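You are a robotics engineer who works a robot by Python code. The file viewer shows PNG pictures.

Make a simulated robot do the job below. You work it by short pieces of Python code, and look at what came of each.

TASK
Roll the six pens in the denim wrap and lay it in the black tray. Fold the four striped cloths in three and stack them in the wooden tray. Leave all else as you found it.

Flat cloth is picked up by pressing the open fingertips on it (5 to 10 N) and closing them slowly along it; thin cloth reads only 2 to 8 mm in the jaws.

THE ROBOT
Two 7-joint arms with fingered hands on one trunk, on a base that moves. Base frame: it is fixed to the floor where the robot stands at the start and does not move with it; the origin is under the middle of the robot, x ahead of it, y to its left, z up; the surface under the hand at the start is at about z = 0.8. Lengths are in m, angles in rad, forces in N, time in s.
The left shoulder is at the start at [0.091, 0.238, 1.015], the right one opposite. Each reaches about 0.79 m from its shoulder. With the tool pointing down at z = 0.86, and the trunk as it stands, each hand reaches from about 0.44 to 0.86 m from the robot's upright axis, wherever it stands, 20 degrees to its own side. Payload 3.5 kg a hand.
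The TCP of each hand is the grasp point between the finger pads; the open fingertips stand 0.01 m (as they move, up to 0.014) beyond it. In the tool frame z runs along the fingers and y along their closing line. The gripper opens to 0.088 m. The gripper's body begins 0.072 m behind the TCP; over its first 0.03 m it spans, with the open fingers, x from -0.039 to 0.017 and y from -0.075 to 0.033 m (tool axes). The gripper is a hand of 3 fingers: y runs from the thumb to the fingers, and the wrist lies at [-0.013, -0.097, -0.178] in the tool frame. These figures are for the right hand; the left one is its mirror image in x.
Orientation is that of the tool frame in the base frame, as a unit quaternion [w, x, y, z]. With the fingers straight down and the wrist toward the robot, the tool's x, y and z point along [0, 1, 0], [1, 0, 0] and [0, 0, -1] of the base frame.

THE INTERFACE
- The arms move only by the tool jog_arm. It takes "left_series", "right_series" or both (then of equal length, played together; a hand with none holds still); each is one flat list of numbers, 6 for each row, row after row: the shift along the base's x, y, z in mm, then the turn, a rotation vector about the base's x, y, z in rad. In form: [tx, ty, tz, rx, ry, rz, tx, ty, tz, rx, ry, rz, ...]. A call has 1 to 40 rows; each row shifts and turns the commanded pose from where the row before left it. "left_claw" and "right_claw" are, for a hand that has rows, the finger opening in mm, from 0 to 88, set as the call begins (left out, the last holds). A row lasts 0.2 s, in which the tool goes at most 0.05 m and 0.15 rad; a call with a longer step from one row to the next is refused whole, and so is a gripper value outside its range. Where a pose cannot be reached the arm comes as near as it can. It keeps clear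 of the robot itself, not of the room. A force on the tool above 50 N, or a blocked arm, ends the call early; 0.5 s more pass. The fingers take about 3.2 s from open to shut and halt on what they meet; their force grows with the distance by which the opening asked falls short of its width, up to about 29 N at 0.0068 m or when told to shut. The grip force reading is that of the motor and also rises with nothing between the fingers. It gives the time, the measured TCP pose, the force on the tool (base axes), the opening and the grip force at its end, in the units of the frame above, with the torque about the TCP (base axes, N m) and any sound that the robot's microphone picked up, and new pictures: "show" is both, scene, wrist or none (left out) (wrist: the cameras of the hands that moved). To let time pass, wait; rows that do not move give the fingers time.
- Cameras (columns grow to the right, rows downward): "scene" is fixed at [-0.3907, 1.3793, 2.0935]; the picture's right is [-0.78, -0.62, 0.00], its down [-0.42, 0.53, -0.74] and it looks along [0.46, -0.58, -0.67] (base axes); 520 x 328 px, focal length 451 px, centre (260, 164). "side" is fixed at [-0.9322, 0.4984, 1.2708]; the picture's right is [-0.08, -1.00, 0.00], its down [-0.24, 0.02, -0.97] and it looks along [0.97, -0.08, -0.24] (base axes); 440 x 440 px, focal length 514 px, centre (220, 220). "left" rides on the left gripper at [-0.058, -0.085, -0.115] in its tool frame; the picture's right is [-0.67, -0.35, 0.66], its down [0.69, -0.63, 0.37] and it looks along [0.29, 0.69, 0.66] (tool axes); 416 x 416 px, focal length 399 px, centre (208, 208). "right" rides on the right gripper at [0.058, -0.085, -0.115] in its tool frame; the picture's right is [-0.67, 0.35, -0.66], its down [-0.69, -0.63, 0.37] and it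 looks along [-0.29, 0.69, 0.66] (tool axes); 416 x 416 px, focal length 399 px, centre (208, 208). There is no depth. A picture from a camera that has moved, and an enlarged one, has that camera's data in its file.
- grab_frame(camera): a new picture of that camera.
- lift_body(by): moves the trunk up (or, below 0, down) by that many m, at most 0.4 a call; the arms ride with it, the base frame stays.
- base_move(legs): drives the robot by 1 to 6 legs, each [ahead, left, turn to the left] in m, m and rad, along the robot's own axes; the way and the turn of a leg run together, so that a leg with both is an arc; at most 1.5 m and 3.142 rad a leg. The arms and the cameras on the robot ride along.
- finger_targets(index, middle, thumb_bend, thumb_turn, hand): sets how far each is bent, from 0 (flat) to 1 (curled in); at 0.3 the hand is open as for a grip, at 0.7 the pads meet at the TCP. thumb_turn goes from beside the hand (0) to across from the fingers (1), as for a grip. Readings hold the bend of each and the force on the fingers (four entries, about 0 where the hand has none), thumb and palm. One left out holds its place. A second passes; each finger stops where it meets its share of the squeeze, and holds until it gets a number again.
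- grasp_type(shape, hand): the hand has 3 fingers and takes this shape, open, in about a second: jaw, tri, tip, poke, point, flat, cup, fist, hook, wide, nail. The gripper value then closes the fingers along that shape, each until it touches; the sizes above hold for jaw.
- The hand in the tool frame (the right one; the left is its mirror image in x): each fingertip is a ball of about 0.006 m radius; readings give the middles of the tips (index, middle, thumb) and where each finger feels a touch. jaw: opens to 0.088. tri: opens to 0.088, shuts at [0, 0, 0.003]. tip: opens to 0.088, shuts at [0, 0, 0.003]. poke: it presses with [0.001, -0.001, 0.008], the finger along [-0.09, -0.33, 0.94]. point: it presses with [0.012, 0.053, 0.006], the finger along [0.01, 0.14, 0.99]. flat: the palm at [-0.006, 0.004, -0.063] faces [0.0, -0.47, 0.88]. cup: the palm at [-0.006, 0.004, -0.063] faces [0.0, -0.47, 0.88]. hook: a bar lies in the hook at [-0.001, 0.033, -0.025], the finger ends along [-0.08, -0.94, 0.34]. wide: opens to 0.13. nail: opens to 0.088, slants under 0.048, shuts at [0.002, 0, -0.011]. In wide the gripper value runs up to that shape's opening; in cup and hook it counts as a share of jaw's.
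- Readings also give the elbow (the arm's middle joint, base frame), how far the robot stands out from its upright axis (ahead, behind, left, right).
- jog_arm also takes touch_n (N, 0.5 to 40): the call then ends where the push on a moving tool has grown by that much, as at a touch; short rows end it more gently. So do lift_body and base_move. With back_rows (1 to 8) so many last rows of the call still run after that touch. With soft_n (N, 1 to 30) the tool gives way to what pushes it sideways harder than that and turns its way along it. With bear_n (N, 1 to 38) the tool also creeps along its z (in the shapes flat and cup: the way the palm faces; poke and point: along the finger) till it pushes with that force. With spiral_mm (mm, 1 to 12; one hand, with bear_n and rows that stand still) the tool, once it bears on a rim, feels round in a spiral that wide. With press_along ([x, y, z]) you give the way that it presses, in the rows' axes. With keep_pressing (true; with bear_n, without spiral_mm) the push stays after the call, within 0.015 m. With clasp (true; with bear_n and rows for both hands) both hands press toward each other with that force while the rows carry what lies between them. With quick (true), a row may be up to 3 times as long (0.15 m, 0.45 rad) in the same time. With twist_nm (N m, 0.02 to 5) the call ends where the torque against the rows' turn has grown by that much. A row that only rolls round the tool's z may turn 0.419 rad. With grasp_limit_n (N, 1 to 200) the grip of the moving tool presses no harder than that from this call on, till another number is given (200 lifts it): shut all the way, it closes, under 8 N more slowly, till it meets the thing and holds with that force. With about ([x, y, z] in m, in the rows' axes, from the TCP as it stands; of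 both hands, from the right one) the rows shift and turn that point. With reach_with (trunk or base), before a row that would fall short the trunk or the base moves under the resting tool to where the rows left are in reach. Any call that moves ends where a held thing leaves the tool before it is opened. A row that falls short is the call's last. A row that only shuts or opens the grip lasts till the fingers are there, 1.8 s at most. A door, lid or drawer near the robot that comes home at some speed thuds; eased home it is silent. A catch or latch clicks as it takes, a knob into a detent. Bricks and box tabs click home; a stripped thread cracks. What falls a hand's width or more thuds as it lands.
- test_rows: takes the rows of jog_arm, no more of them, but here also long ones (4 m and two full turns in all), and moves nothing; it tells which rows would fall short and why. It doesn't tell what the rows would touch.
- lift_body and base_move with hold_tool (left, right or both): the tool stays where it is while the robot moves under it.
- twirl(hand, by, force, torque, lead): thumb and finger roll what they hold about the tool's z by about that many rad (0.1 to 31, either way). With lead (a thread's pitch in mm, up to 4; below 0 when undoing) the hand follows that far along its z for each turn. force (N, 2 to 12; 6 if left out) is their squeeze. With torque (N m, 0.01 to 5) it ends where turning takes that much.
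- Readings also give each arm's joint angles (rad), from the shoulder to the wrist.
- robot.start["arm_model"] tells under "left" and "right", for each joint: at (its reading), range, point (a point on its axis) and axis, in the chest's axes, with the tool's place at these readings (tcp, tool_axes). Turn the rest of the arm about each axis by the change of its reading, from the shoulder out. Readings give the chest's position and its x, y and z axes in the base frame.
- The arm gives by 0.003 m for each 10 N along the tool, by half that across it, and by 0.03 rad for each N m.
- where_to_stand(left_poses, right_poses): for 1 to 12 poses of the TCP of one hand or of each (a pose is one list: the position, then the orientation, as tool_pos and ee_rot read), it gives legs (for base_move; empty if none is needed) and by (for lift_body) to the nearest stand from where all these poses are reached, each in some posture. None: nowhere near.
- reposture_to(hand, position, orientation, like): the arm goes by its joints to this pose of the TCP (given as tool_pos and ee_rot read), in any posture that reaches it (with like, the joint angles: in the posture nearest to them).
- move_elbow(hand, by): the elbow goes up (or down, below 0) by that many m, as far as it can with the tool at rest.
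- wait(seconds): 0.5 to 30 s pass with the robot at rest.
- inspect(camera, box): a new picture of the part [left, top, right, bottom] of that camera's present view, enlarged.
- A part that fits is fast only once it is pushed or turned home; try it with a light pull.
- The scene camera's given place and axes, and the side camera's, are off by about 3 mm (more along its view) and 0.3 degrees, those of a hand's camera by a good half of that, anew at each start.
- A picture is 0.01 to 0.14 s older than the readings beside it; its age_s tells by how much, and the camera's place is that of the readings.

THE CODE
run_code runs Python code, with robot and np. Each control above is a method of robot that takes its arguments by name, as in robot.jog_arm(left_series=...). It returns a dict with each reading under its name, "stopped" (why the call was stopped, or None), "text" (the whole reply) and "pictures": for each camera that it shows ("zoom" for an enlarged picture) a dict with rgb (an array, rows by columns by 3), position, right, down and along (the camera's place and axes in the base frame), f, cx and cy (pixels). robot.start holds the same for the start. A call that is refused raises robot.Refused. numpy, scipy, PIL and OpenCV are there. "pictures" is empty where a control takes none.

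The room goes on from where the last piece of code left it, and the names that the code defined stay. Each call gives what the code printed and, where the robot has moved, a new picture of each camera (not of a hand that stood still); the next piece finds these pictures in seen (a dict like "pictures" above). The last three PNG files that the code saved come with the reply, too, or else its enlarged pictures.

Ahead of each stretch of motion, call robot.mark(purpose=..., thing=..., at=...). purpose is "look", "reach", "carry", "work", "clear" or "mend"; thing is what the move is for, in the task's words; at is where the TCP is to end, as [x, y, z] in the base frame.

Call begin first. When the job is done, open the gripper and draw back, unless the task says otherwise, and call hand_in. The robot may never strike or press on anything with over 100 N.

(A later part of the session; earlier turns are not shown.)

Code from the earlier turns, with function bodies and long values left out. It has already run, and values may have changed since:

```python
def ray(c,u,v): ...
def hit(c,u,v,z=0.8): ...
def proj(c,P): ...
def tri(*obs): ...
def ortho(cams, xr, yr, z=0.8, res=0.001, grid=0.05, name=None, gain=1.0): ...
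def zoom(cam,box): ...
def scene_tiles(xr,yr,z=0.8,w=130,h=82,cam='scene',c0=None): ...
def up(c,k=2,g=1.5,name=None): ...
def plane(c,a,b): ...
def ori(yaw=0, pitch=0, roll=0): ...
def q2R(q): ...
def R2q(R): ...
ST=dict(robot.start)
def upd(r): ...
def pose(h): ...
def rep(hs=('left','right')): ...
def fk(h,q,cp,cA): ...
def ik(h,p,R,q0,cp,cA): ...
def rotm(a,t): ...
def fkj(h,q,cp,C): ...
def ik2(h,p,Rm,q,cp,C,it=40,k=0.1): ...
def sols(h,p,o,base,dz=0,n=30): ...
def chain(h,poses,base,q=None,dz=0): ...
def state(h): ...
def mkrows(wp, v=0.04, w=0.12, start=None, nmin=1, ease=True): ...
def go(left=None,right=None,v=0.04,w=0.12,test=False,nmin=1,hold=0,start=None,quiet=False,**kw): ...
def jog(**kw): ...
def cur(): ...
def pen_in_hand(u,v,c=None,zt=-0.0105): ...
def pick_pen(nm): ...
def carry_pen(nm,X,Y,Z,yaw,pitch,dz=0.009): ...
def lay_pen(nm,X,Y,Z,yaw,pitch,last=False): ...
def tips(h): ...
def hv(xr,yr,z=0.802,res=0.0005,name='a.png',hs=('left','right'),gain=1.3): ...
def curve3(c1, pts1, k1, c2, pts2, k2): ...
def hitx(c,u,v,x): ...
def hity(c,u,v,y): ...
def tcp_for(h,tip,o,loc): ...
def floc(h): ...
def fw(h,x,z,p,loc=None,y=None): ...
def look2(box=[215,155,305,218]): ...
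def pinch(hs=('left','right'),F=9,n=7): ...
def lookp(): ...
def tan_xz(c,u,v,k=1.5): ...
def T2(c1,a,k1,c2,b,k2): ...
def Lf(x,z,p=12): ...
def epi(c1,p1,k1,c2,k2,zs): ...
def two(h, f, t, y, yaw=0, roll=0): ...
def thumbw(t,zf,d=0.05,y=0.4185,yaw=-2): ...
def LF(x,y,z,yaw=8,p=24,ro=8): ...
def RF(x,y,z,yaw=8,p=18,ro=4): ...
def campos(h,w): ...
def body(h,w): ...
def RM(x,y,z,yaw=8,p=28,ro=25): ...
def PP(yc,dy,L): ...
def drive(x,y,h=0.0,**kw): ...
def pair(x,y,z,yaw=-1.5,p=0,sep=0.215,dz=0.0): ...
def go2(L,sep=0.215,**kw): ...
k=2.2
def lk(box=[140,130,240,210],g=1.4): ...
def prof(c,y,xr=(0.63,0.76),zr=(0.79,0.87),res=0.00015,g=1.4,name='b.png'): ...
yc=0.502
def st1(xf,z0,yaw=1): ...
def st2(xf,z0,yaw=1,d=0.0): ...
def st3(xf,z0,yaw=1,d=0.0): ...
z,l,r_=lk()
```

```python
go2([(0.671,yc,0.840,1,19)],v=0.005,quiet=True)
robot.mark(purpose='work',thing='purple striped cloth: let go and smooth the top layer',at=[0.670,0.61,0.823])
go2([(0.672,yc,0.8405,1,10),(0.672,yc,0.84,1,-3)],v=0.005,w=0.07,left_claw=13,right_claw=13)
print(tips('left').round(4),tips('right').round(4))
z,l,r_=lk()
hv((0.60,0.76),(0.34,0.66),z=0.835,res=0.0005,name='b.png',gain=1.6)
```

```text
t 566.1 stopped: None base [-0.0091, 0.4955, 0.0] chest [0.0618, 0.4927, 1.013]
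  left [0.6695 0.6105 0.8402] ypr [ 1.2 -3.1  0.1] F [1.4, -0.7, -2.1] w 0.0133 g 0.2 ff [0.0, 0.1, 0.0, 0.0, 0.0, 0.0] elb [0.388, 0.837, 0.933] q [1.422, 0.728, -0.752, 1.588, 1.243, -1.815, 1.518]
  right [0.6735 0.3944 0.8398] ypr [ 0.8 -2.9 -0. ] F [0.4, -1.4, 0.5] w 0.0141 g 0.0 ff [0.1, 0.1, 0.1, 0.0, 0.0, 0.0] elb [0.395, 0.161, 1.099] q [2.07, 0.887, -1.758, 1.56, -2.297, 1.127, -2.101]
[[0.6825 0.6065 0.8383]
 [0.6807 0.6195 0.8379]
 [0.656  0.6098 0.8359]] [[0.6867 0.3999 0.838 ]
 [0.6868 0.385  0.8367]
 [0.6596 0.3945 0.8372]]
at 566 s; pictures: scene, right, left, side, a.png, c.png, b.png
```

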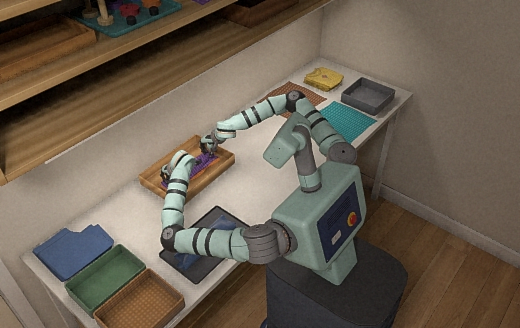

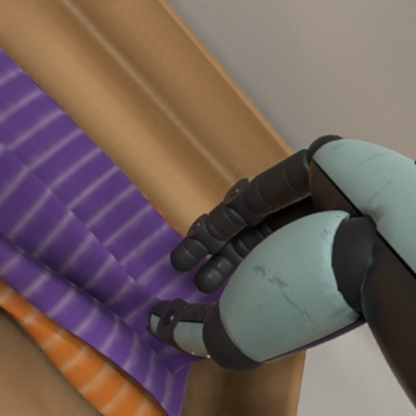

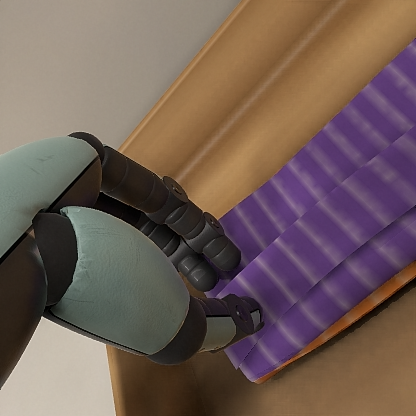

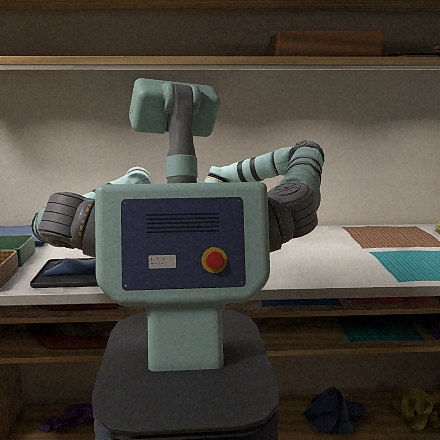

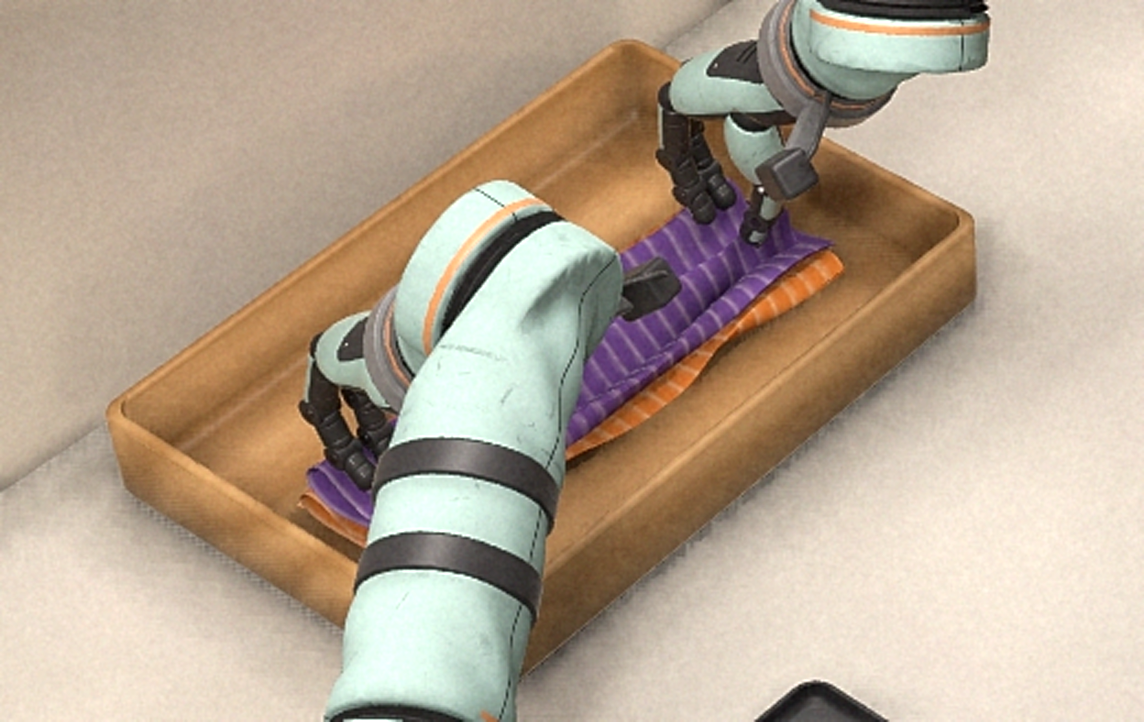

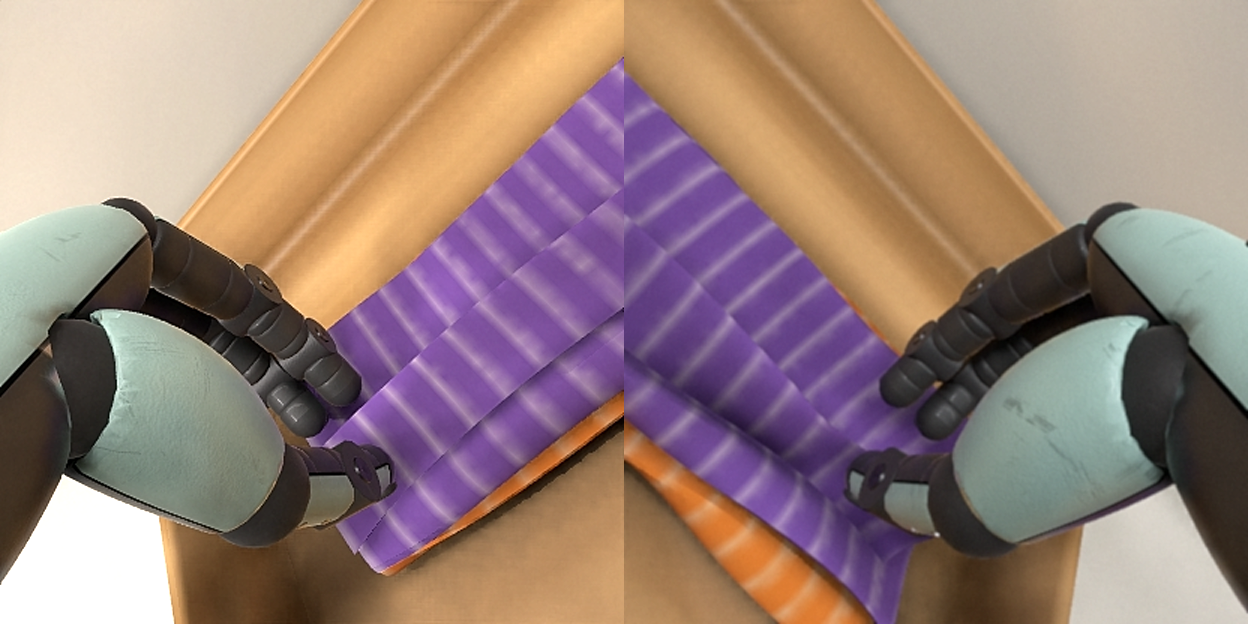

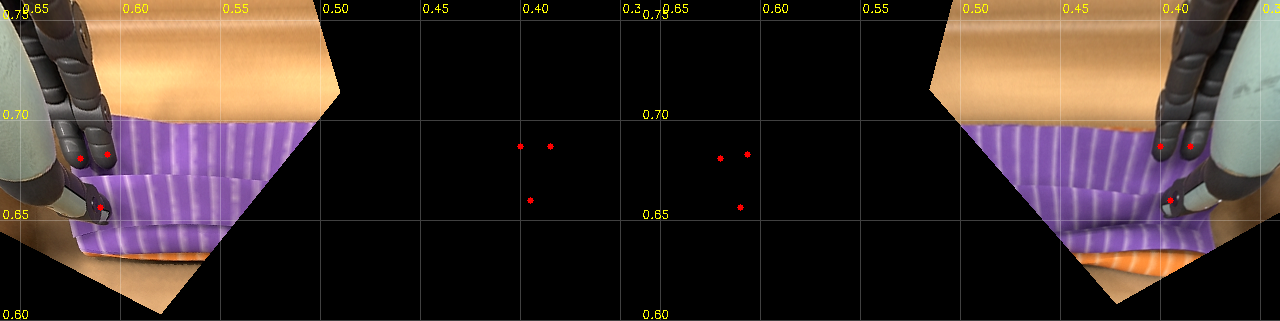

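```python
rz=zoom('right',[0,190,226,416]);up(rz,2.2,2.0,'c.png')
z=zoom('scene',[188,140,224,172]);up(z,2,1.8,'a.png')
```

```text
at 566 s; pictures: c.png, a.png
```

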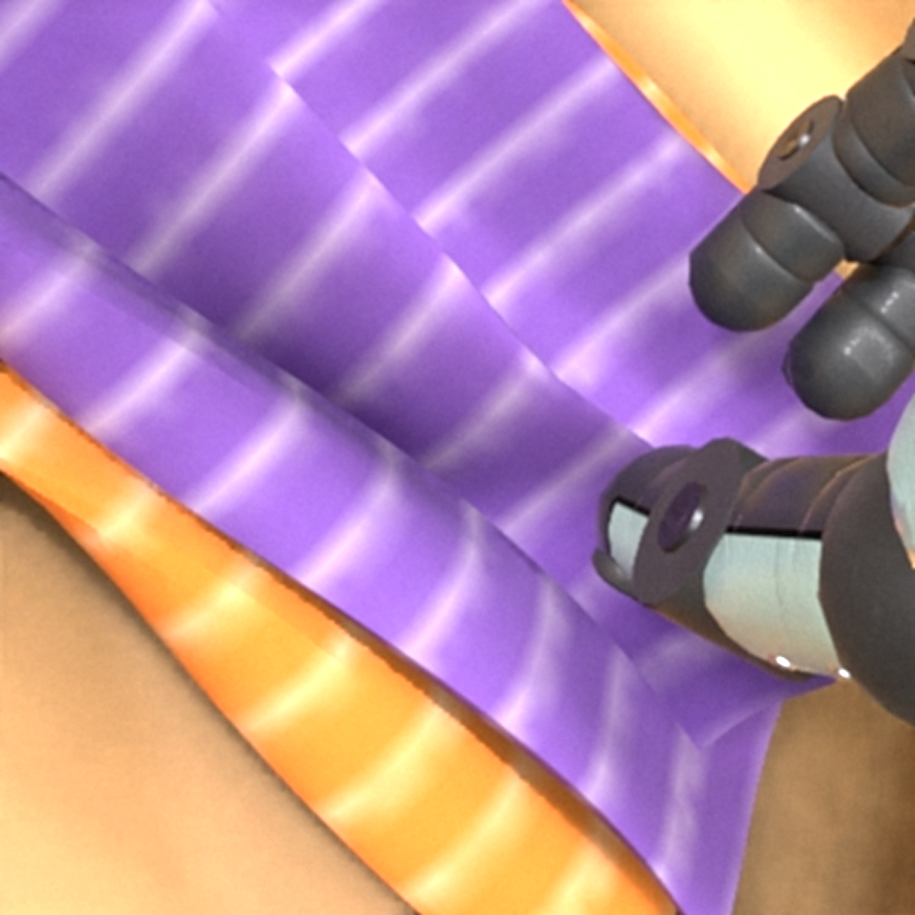

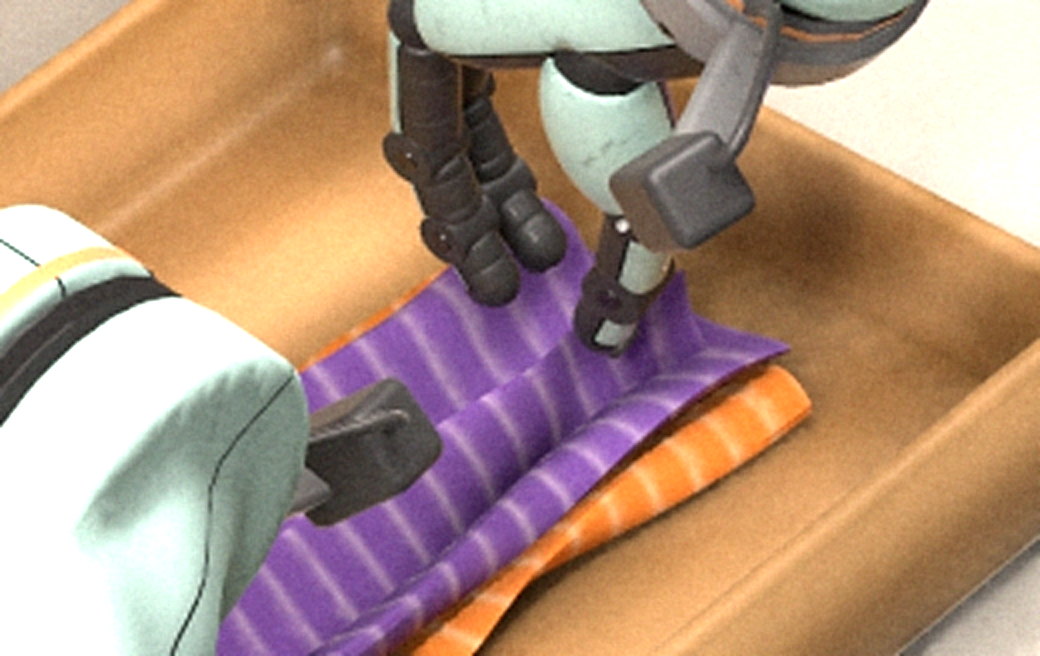

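```python
go(left=[(0.6695,0.61,0.84,1,-3,0),(0.670,0.61,0.832,1,-3,0),(0.671,0.61,0.8228,1,-3,0)],right=[(0.665,0.393,0.842,1,-3,0),(0.666,0.393,0.832,1,-3,0),(0.671,0.393,0.8222,1,-3,0)],v=0.005,hold=1)
print(tips('left').round(4),tips('right').round(4))
z,l,r_=lk()
hv((0.60,0.76),(0.34,0.66),z=0.825,res=0.0005,name='b.png',gain=1.6)
```

```text
t 567.9 stopped: None base [-0.0091, 0.4955, 0.0] chest [0.0617, 0.4925, 1.0131]
  left [0.6711 0.6095 0.823 ] ypr [ 1.1 -3.1  0.1] F [1.4, -2.5, 0.4] w 0.0133 g 0.1 ff [0.0, 0.0, 0.0, 0.0, 0.1, 0.0] elb [0.386, 0.836, 0.924] q [1.396, 0.716, -0.763, 1.574, 1.197, -1.775, 1.503]
  right [0.6706 0.3922 0.8225] ypr [ 0.8 -2.9 -0. ] F [0.4, -1.2, -0.9] w 0.0141 g 0.2 ff [0.1, 0.0, 0.0, 0.1, 0.0, 0.0] elb [0.397, 0.16, 1.091] q [2.04, 0.883, -1.765, 1.574, -2.334, 1.112, -2.061]
[[0.6841 0.6055 0.8211]
 [0.6824 0.6185 0.8207]
 [0.6576 0.6088 0.8187]] [[0.6838 0.3977 0.8207]
 [0.6839 0.3828 0.8194]
 [0.6567 0.3923 0.8199]]
at 568 s; pictures: scene, right, left, side, a.png, c.png, b.png
```

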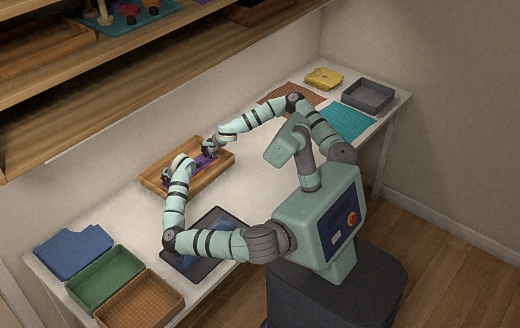

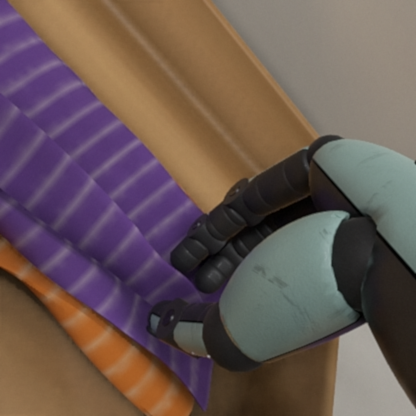

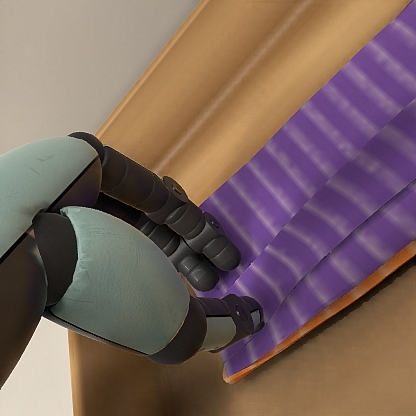

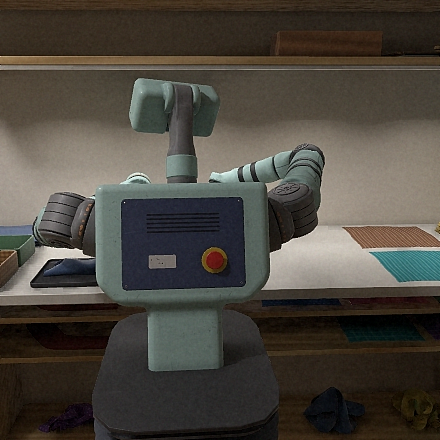

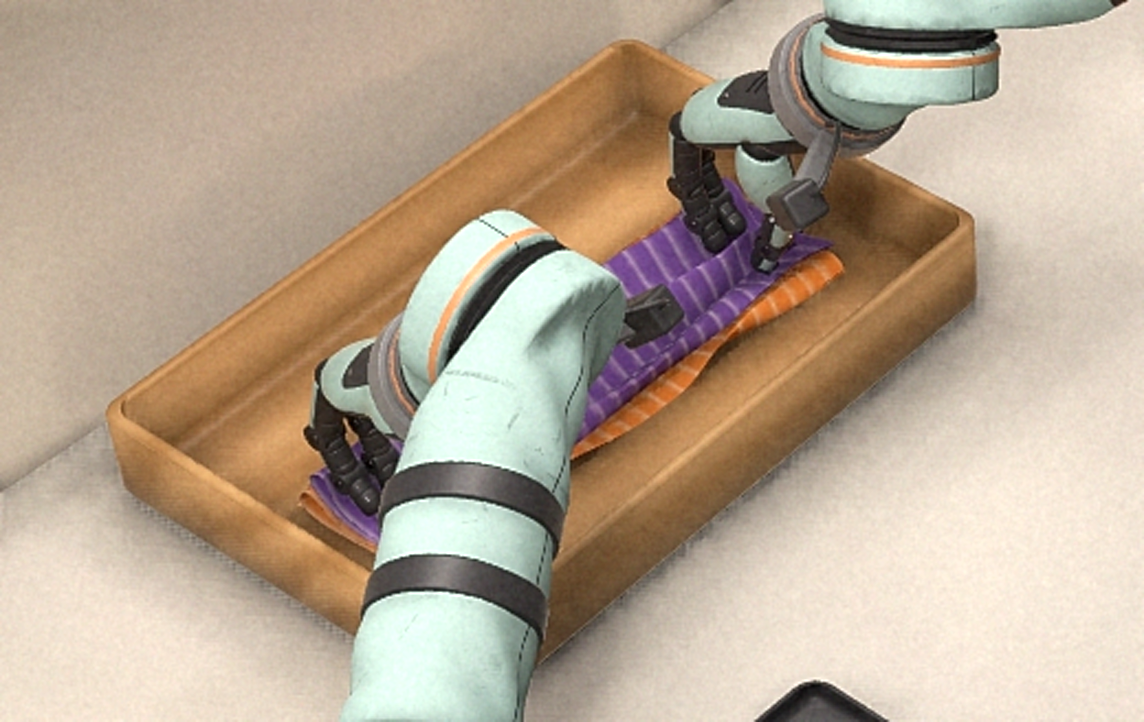

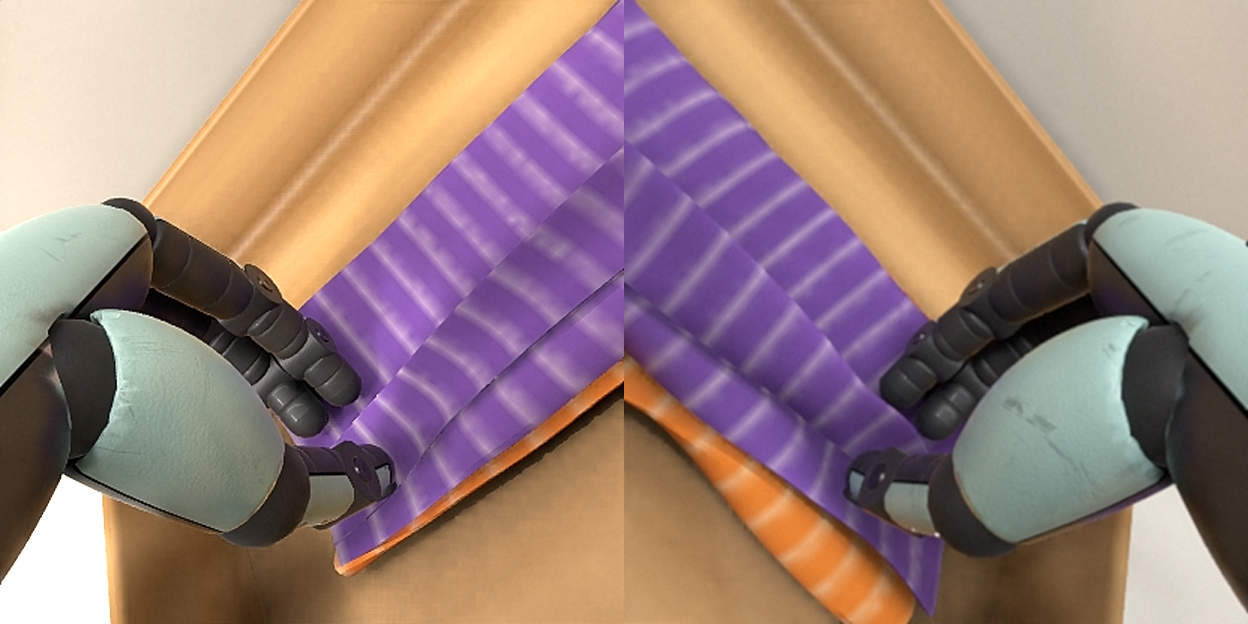

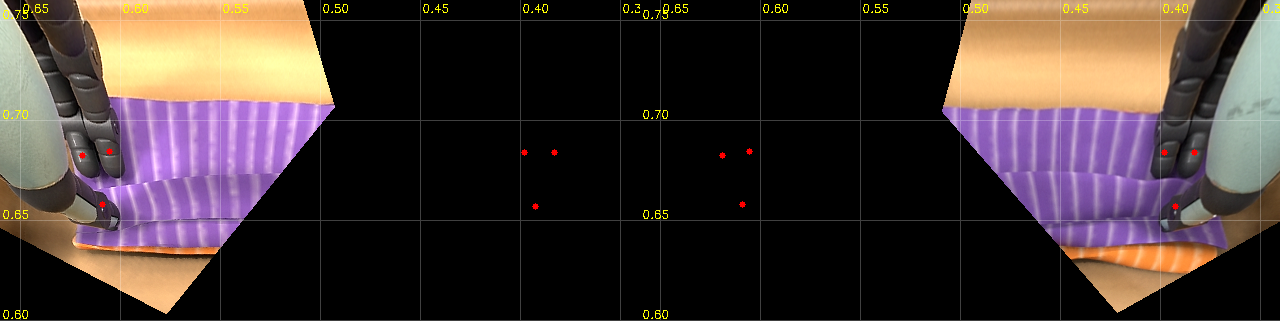

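```python
go(left=[(0.671,0.6095,0.8212,1,-3,0)],right=[(0.671,0.392,0.820,1,-3,0)],nmin=1,hold=1)
jog(left_series=[0.]*6*4,right_series=[0.]*6*4,left_claw=27,right_claw=27)
print(tips('left').round(4),tips('right').round(4))
robot.mark(purpose='clear',thing='purple striped cloth',at=[0.665,0.61,0.89])
go2([(0.671,yc,0.845,1,-2),(0.665,yc,0.89,1,3)],v=0.012)
z,l,r_=lk()
hv((0.60,0.76),(0.34,0.66),z=0.828,res=0.0005,name='b.png',gain=1.6)
```

```text
t 568.4 stopped: None base [-0.0091, 0.4955, 0.0] chest [0.0618, 0.4925, 1.013]
  left [0.671  0.6098 0.8212] ypr [ 0.6 -3.   0.1] F [1.8, -1.4, 0.6] w 0.0133 g 0.1 ff [0.1, 0.0, 0.1, 0.0, 0.1, 0.0] elb [0.386, 0.837, 0.923] q [1.391, 0.717, -0.763, 1.576, 1.196, -1.765, 1.491]
  right [0.671  0.3919 0.8195] ypr [ 1.3 -2.8 -0. ] F [0.8, -1.5, -0.4] w 0.0141 g 0.1 ff [0.0, 0.0, 0.0, 0.0, 0.1, 0.0] elb [0.397, 0.159, 1.089] q [2.033, 0.885, -1.765, 1.573, -2.334, 1.101, -2.066]
t 569.8 stopped: None base [-0.0091, 0.4955, 0.0] chest [0.0618, 0.4926, 1.013]
  left [0.671  0.6098 0.8212] ypr [ 0.6 -3.   0.1] F [1.8, -1.3, 0.4] w 0.0263 g 0.0 ff [0.0, 0.0, 0.1, 0.0, 0.1, 0.0] elb [0.386, 0.837, 0.923] q [1.391, 0.717, -0.763, 1.576, 1.196, -1.765, 1.489]
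  right [0.671  0.3919 0.8197] ypr [ 1.3 -2.8 -0. ] F [0.9, -1.5, -0.5] w 0.0278 g 0.1 ff [0.0, 0.1, 0.0, 0.0, 0.0, 0.0] elb [0.397, 0.159, 1.089] q [2.033, 0.885, -1.765, 1.573, -2.334, 1.101, -2.066]
[[0.6905 0.6055 0.8196]
 [0.6904 0.6192 0.819 ]
 [0.6511 0.6098 0.8174]] [[0.6908 0.3978 0.8183]
 [0.6904 0.3826 0.8176]
 [0.651  0.3919 0.8163]]
t 571.7 stopped: None base [-0.0091, 0.4955, 0.0] chest [0.0618, 0.4926, 1.013]
  left [0.6637 0.6095 0.8901] ypr [ 1.   2.8 -0.3] F [1.0, -1.6, -2.6] w 0.0263 g 0.0 ff [0.0, 0.1, 0.0, 0.1, 0.1, 0.1] elb [0.4, 0.827, 0.967] q [1.546, 0.73, -0.716, 1.508, 1.487, -1.984, 1.541]
  right [0.6673 0.3953 0.8904] ypr [1.  2.3 0.1] F [0.1, -1.2, -2.9] w 0.0278 g 0.1 ff [0.0, 0.0, 0.0, 0.1, 0.0, 0.0] elb [0.388, 0.165, 1.125] q [2.162, 0.897, -1.726, 1.491, -2.079, 1.227, -2.328]
at 572 s; pictures: scene, right, left, side, a.png, c.png, b.png
```

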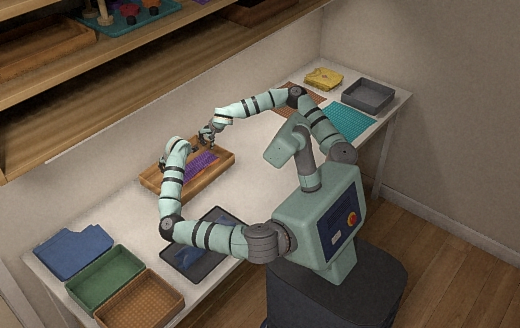

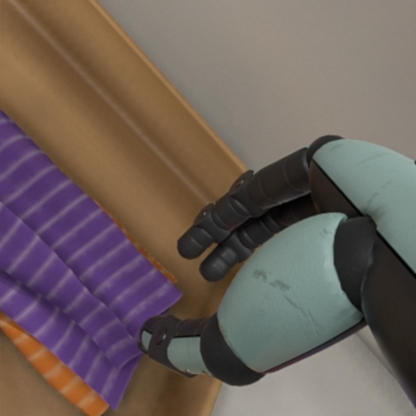

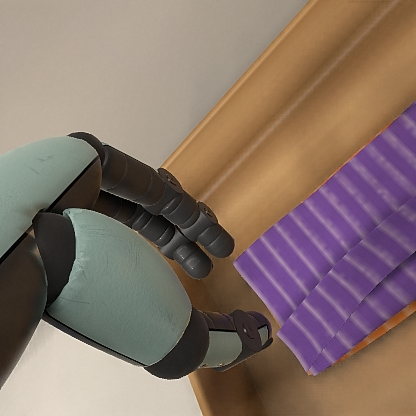

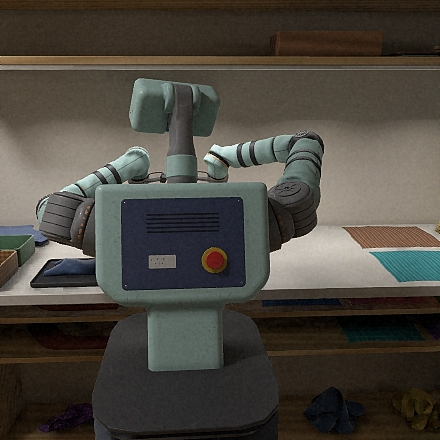

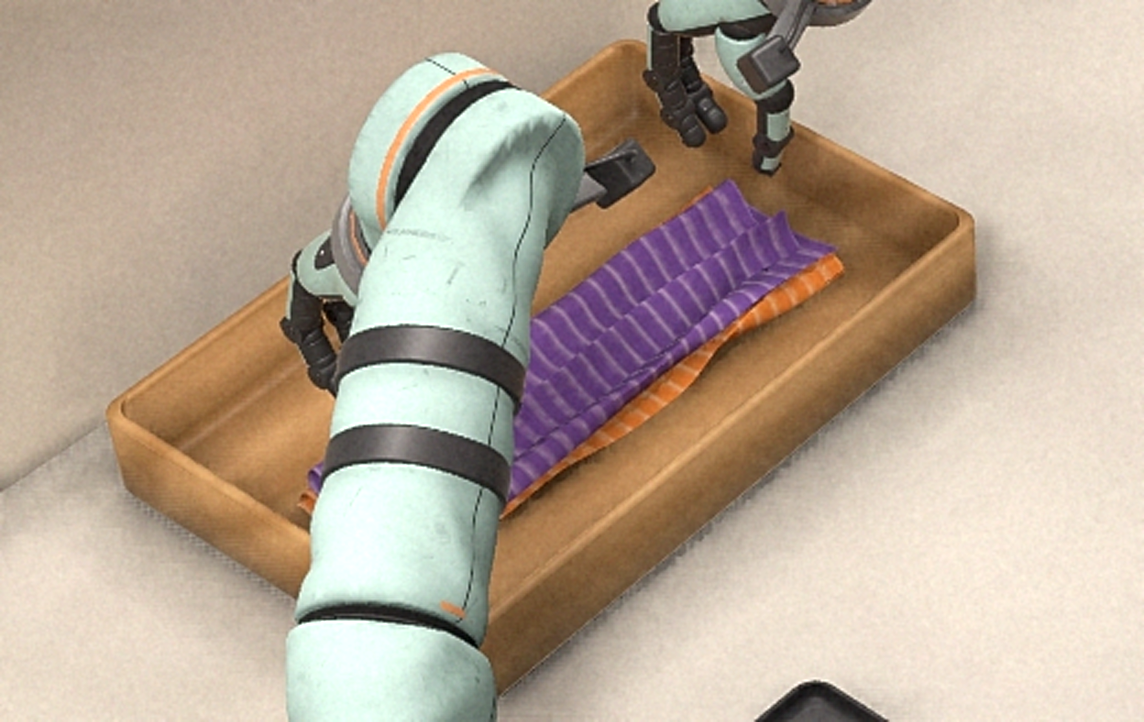

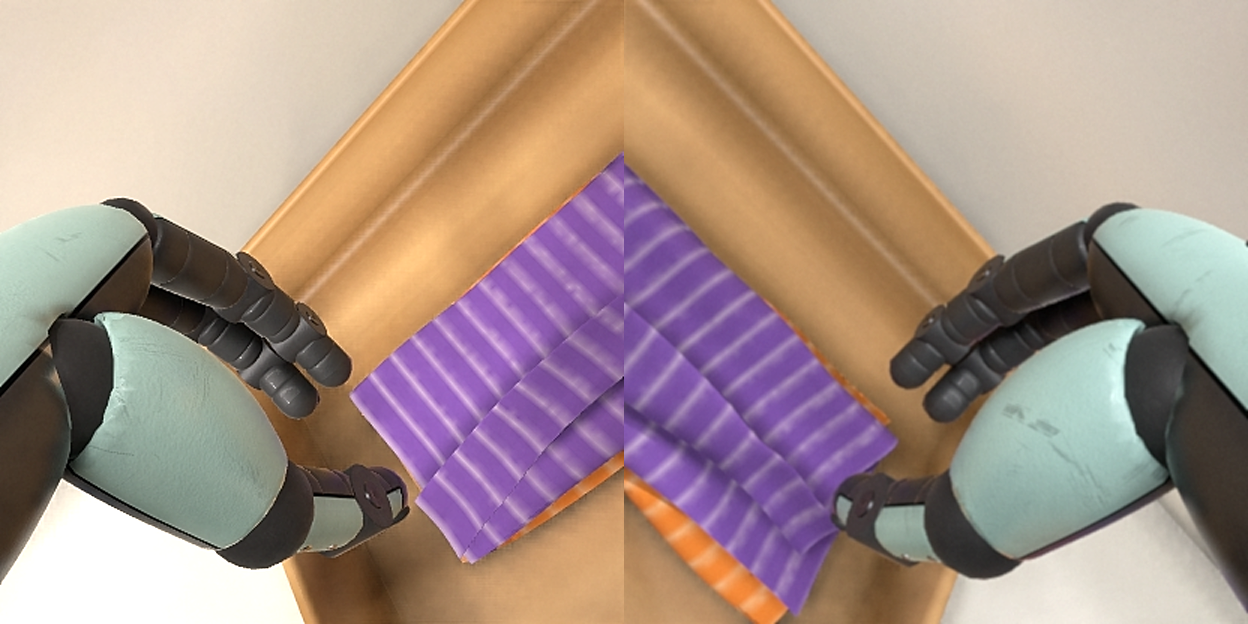

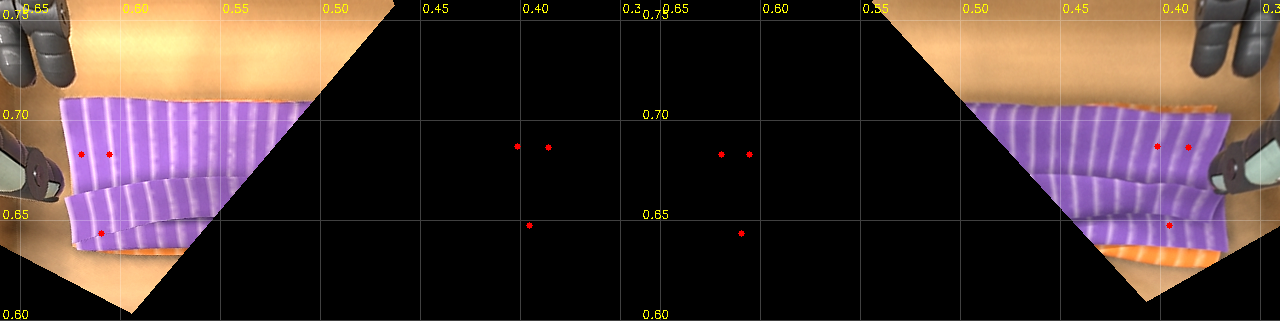

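```python
chain('left',[((0.5625,-0.08,0.812),(-2,0,0)),((0.675,-0.02,1.10),(0,-26,0))],(-0.04,-0.10))
chain('right',[((0.5545,-0.295,0.812),(-2,0,0)),((0.675,-0.235,1.10),(0,-26,0))],(-0.04,-0.10))
robot.mark(purpose='reach',thing='brown striped cloth',at=[0.5625,-0.08,0.84])
drive(-0.04,-0.10)
print(ST['stands out'])
go(left=[(0.5625,-0.080,0.838,-2,0,0)],right=[(0.5545,-0.295,0.838,-2,0,0)],v=0.025,left_claw=30,right_claw=30)
print(ST['stands out'])
hv((0.49,0.63),(-0.345,-0.025),res=0.0005,name='b.png')
z=zoom('scene',[150,140,230,200]);up(z,2.2,1.4,'a.png')
sd=zoom('side',[120,200,240,260]);up(sd,2.2,1.6,'c.png')
```

```text
left (0.5625, -0.08, 0.812) (-2, 0, 0) err 0.000 q [ 1.61  0.67 -1.14  1.72  1.36 -1.79  1.88] elb [0.38 0.21 0.97]
left (0.675, -0.02, 1.1) (0, -26, 0) err 0.000 q [ 1.98  0.79 -0.93  1.41  1.28 -1.69  1.49] elb [0.37 0.21 1.09]
right (0.5545, -0.295, 0.812) (-2, 0, 0) err 0.000 q [ 1.99  1.24 -1.79  1.98 -2.45  1.16 -1.99] elb [ 0.31 -0.53  1.1 ]
right (0.675, -0.235, 1.1) (0, -26, 0) err 0.000 q [ 2.44  1.04 -1.75  1.49 -2.27  1.14 -2.26] elb [ 0.31 -0.45  1.2 ]
t 575.2 stopped: None base [-0.0451, -0.1013, -0.009] chest [0.0299, -0.1017, 1.0131]
  left [0.6324 0.0099 0.8897] ypr [ 0.5  3.1 -0.1] F [1.8, -1.2, -2.3] w 0.0263 g 0.0 ff [0.0, 0.1, 0.1, 0.0, 0.1, 0.1] elb [0.372, 0.228, 0.968] q [1.55, 0.728, -0.719, 1.504, 1.494, -1.991, 1.543]
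  right [ 0.6341 -0.2045  0.8906] ypr [0.7 2.7 0.1] F [-0.2, -1.1, 0.9] w 0.0278 g 0.2 ff [0.0, 0.0, 0.1, 0.0, 0.0, 0.1] elb [0.354, -0.433, 1.125] q [2.161, 0.897, -1.724, 1.487, -2.072, 1.23, -2.337]
[0.73, 0.25, 0.41, 0.4]
t 577.6 stopped: None base [-0.0452, -0.1011, -0.009] chest [0.0295, -0.1032, 1.0131]
  left [ 0.5625 -0.0826  0.8382] ypr [-1.9  0.1  0.1] F [0.9, 1.2, -1.3] w 0.0303 g 0.0 ff [0.0, 0.0, 0.0, 0.1, 0.1, 0.1] elb [0.374, 0.194, 0.936] q [1.501, 0.595, -0.874, 1.742, 1.396, -2.072, 1.876]
  right [ 0.554  -0.2961  0.8378] ypr [-1.9  0.1  0.1] F [0.9, -1.7, -0.7] w 0.0296 g 0.0 ff [0.0, 0.1, 0.0, 0.0, 0.1, 0.1] elb [0.299, -0.529, 1.115] q [2.087, 1.258, -1.806, 1.997, -2.374, 1.18, -2.032]
[0.66, 0.25, 0.36, 0.5]
at 578 s; pictures: scene, right, left, side, b.png, a.png, c.png
```

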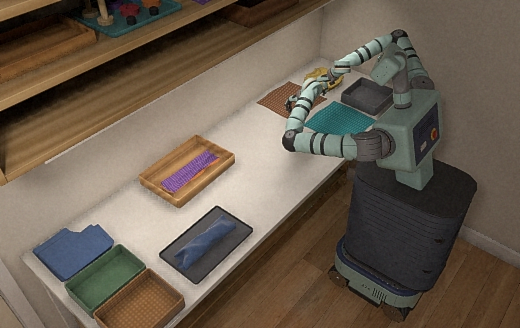

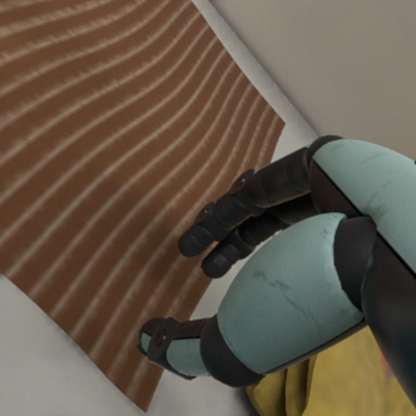

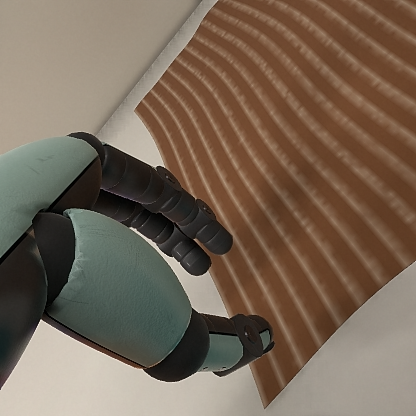

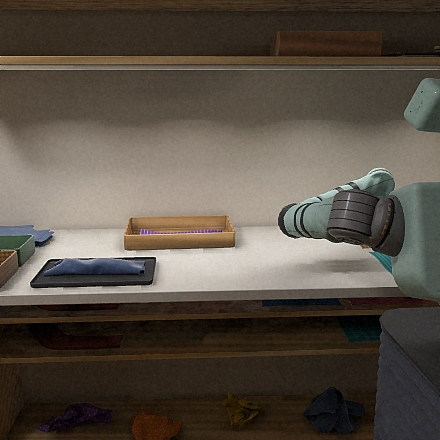

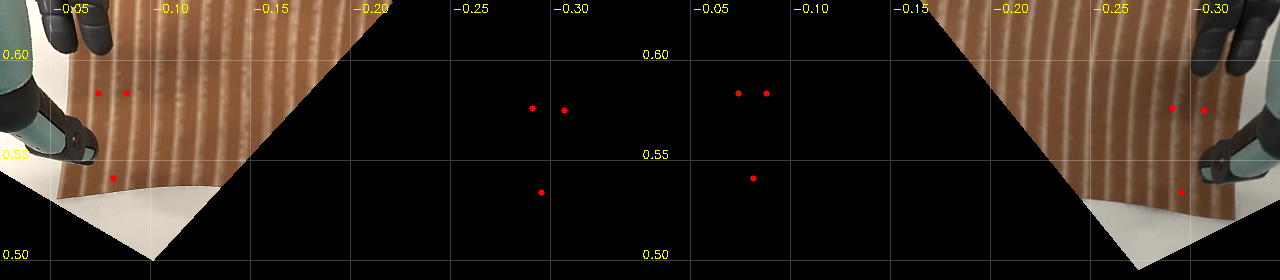

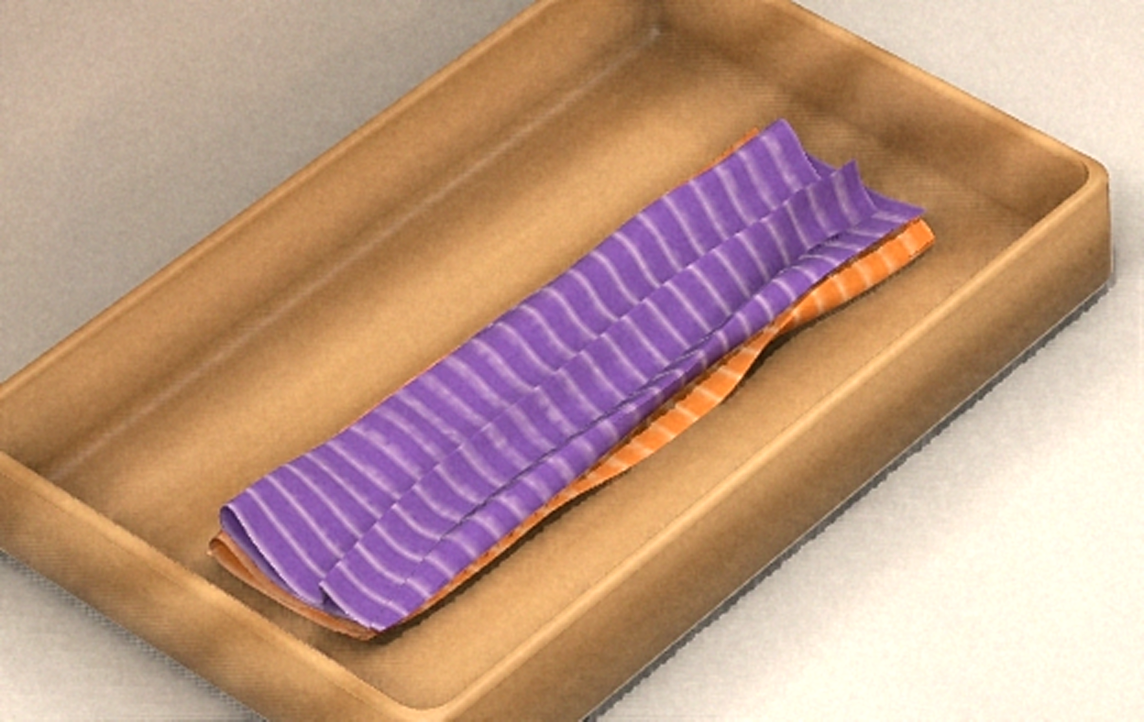

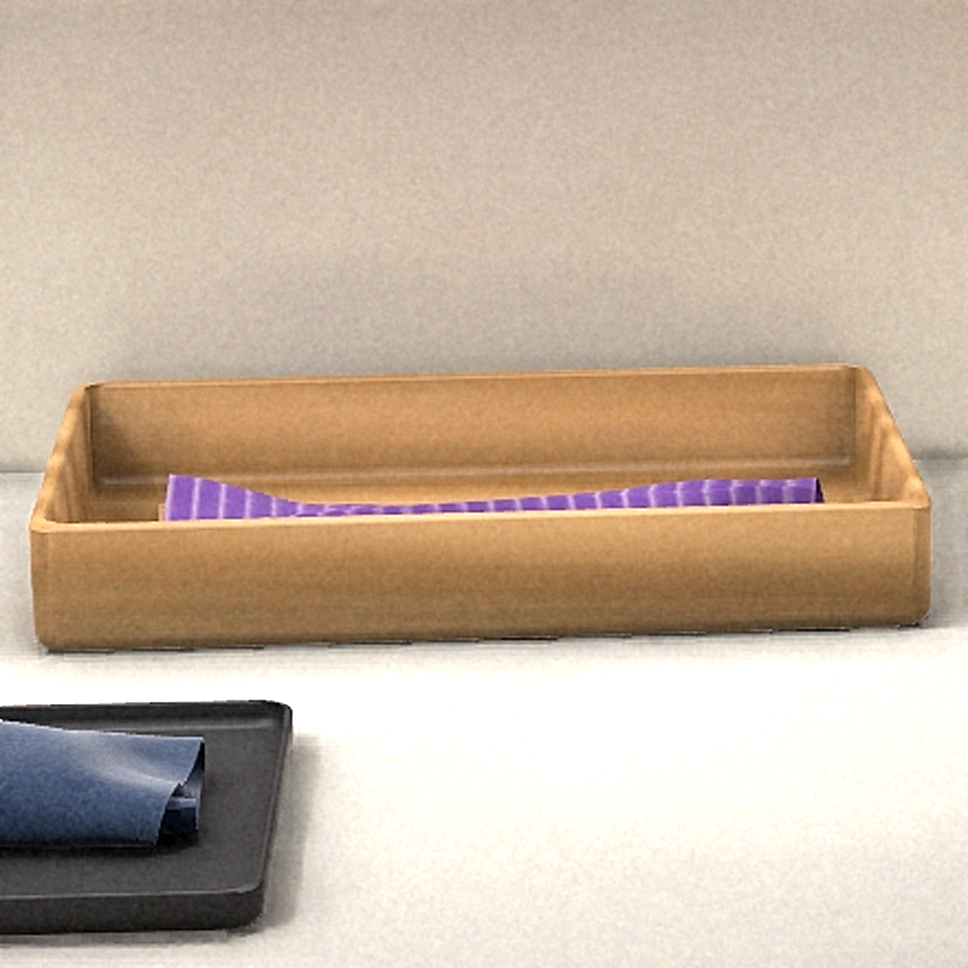

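```python
print([hitx(sd,p[0]/k,p[1]/k,0.705).round(3).tolist() for p in [(170,475),(330,505),(500,500),(700,480),(815,478)]])
go(left=[(0.5615,-0.081,0.8125,-2,0,0)],right=[(0.5505,-0.296,0.8115,-2,0,0)],v=0.01,quiet=True)
pinch(F=8,n=6)
rep()
z,l,r_=lk([250,70,340,140],1.6)
```

```text
[[0.705, 0.623, 0.835], [0.705, 0.559, 0.821], [0.705, 0.489, 0.821], [0.705, 0.408, 0.828], [0.705, 0.36, 0.828]]
left pressed [[0.5813, -0.0862, 0.8086], [0.5812, -0.0724, 0.8076], [0.5394, -0.0798, 0.8095]] [1.9, -0.8, 8.8]
right pressed [[0.5719, -0.2911, 0.8069], [0.5711, -0.3064, 0.8063], [0.5301, -0.2956, 0.8077]] [2.7, -4.5, 10.5]
left shut [[-0.0055, 0.0023, 0.0033], [0.0115, -0.0003, 0.0038], [0.0005, -0.0093, 0.0038]] [ 0.5603 -0.0813  0.8114] 0.0 12.7 None
right shut [[0.0053, 0.0022, 0.0028], [-0.0088, -0.0001, 0.0033], [0.0002, -0.0058, 0.0027]] [ 0.5498 -0.2953  0.8101] 0.0 13.3 None
t 583.2 stopped: None base [-0.0452, -0.1011, -0.009] chest [0.0267, -0.103, 1.0134]
  left [ 0.5603 -0.0813  0.8114] ypr [-1.9 -0.1 -0.2] F [-1.8, -3.6, 8.8] w 0.0 g 12.7 ff [0.0, 0.0, 0.0, 0.0, 3.9, 0.1] elb [0.368, 0.197, 0.918] q [1.443, 0.588, -0.895, 1.74, 1.309, -2.005, 1.847]
  right [ 0.5498 -0.2953  0.8101] ypr [-1.9  0.   0.2] F [1.1, 1.7, 7.2] w 0.0 g 13.3 ff [0.0, 0.1, 0.0, 0.0, 1.8, 0.0] elb [0.306, -0.528, 1.101] q [2.023, 1.234, -1.817, 1.998, -2.452, 1.154, -1.962]
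at 583 s; pictures: scene, right, left, side, a.png, c.png
```

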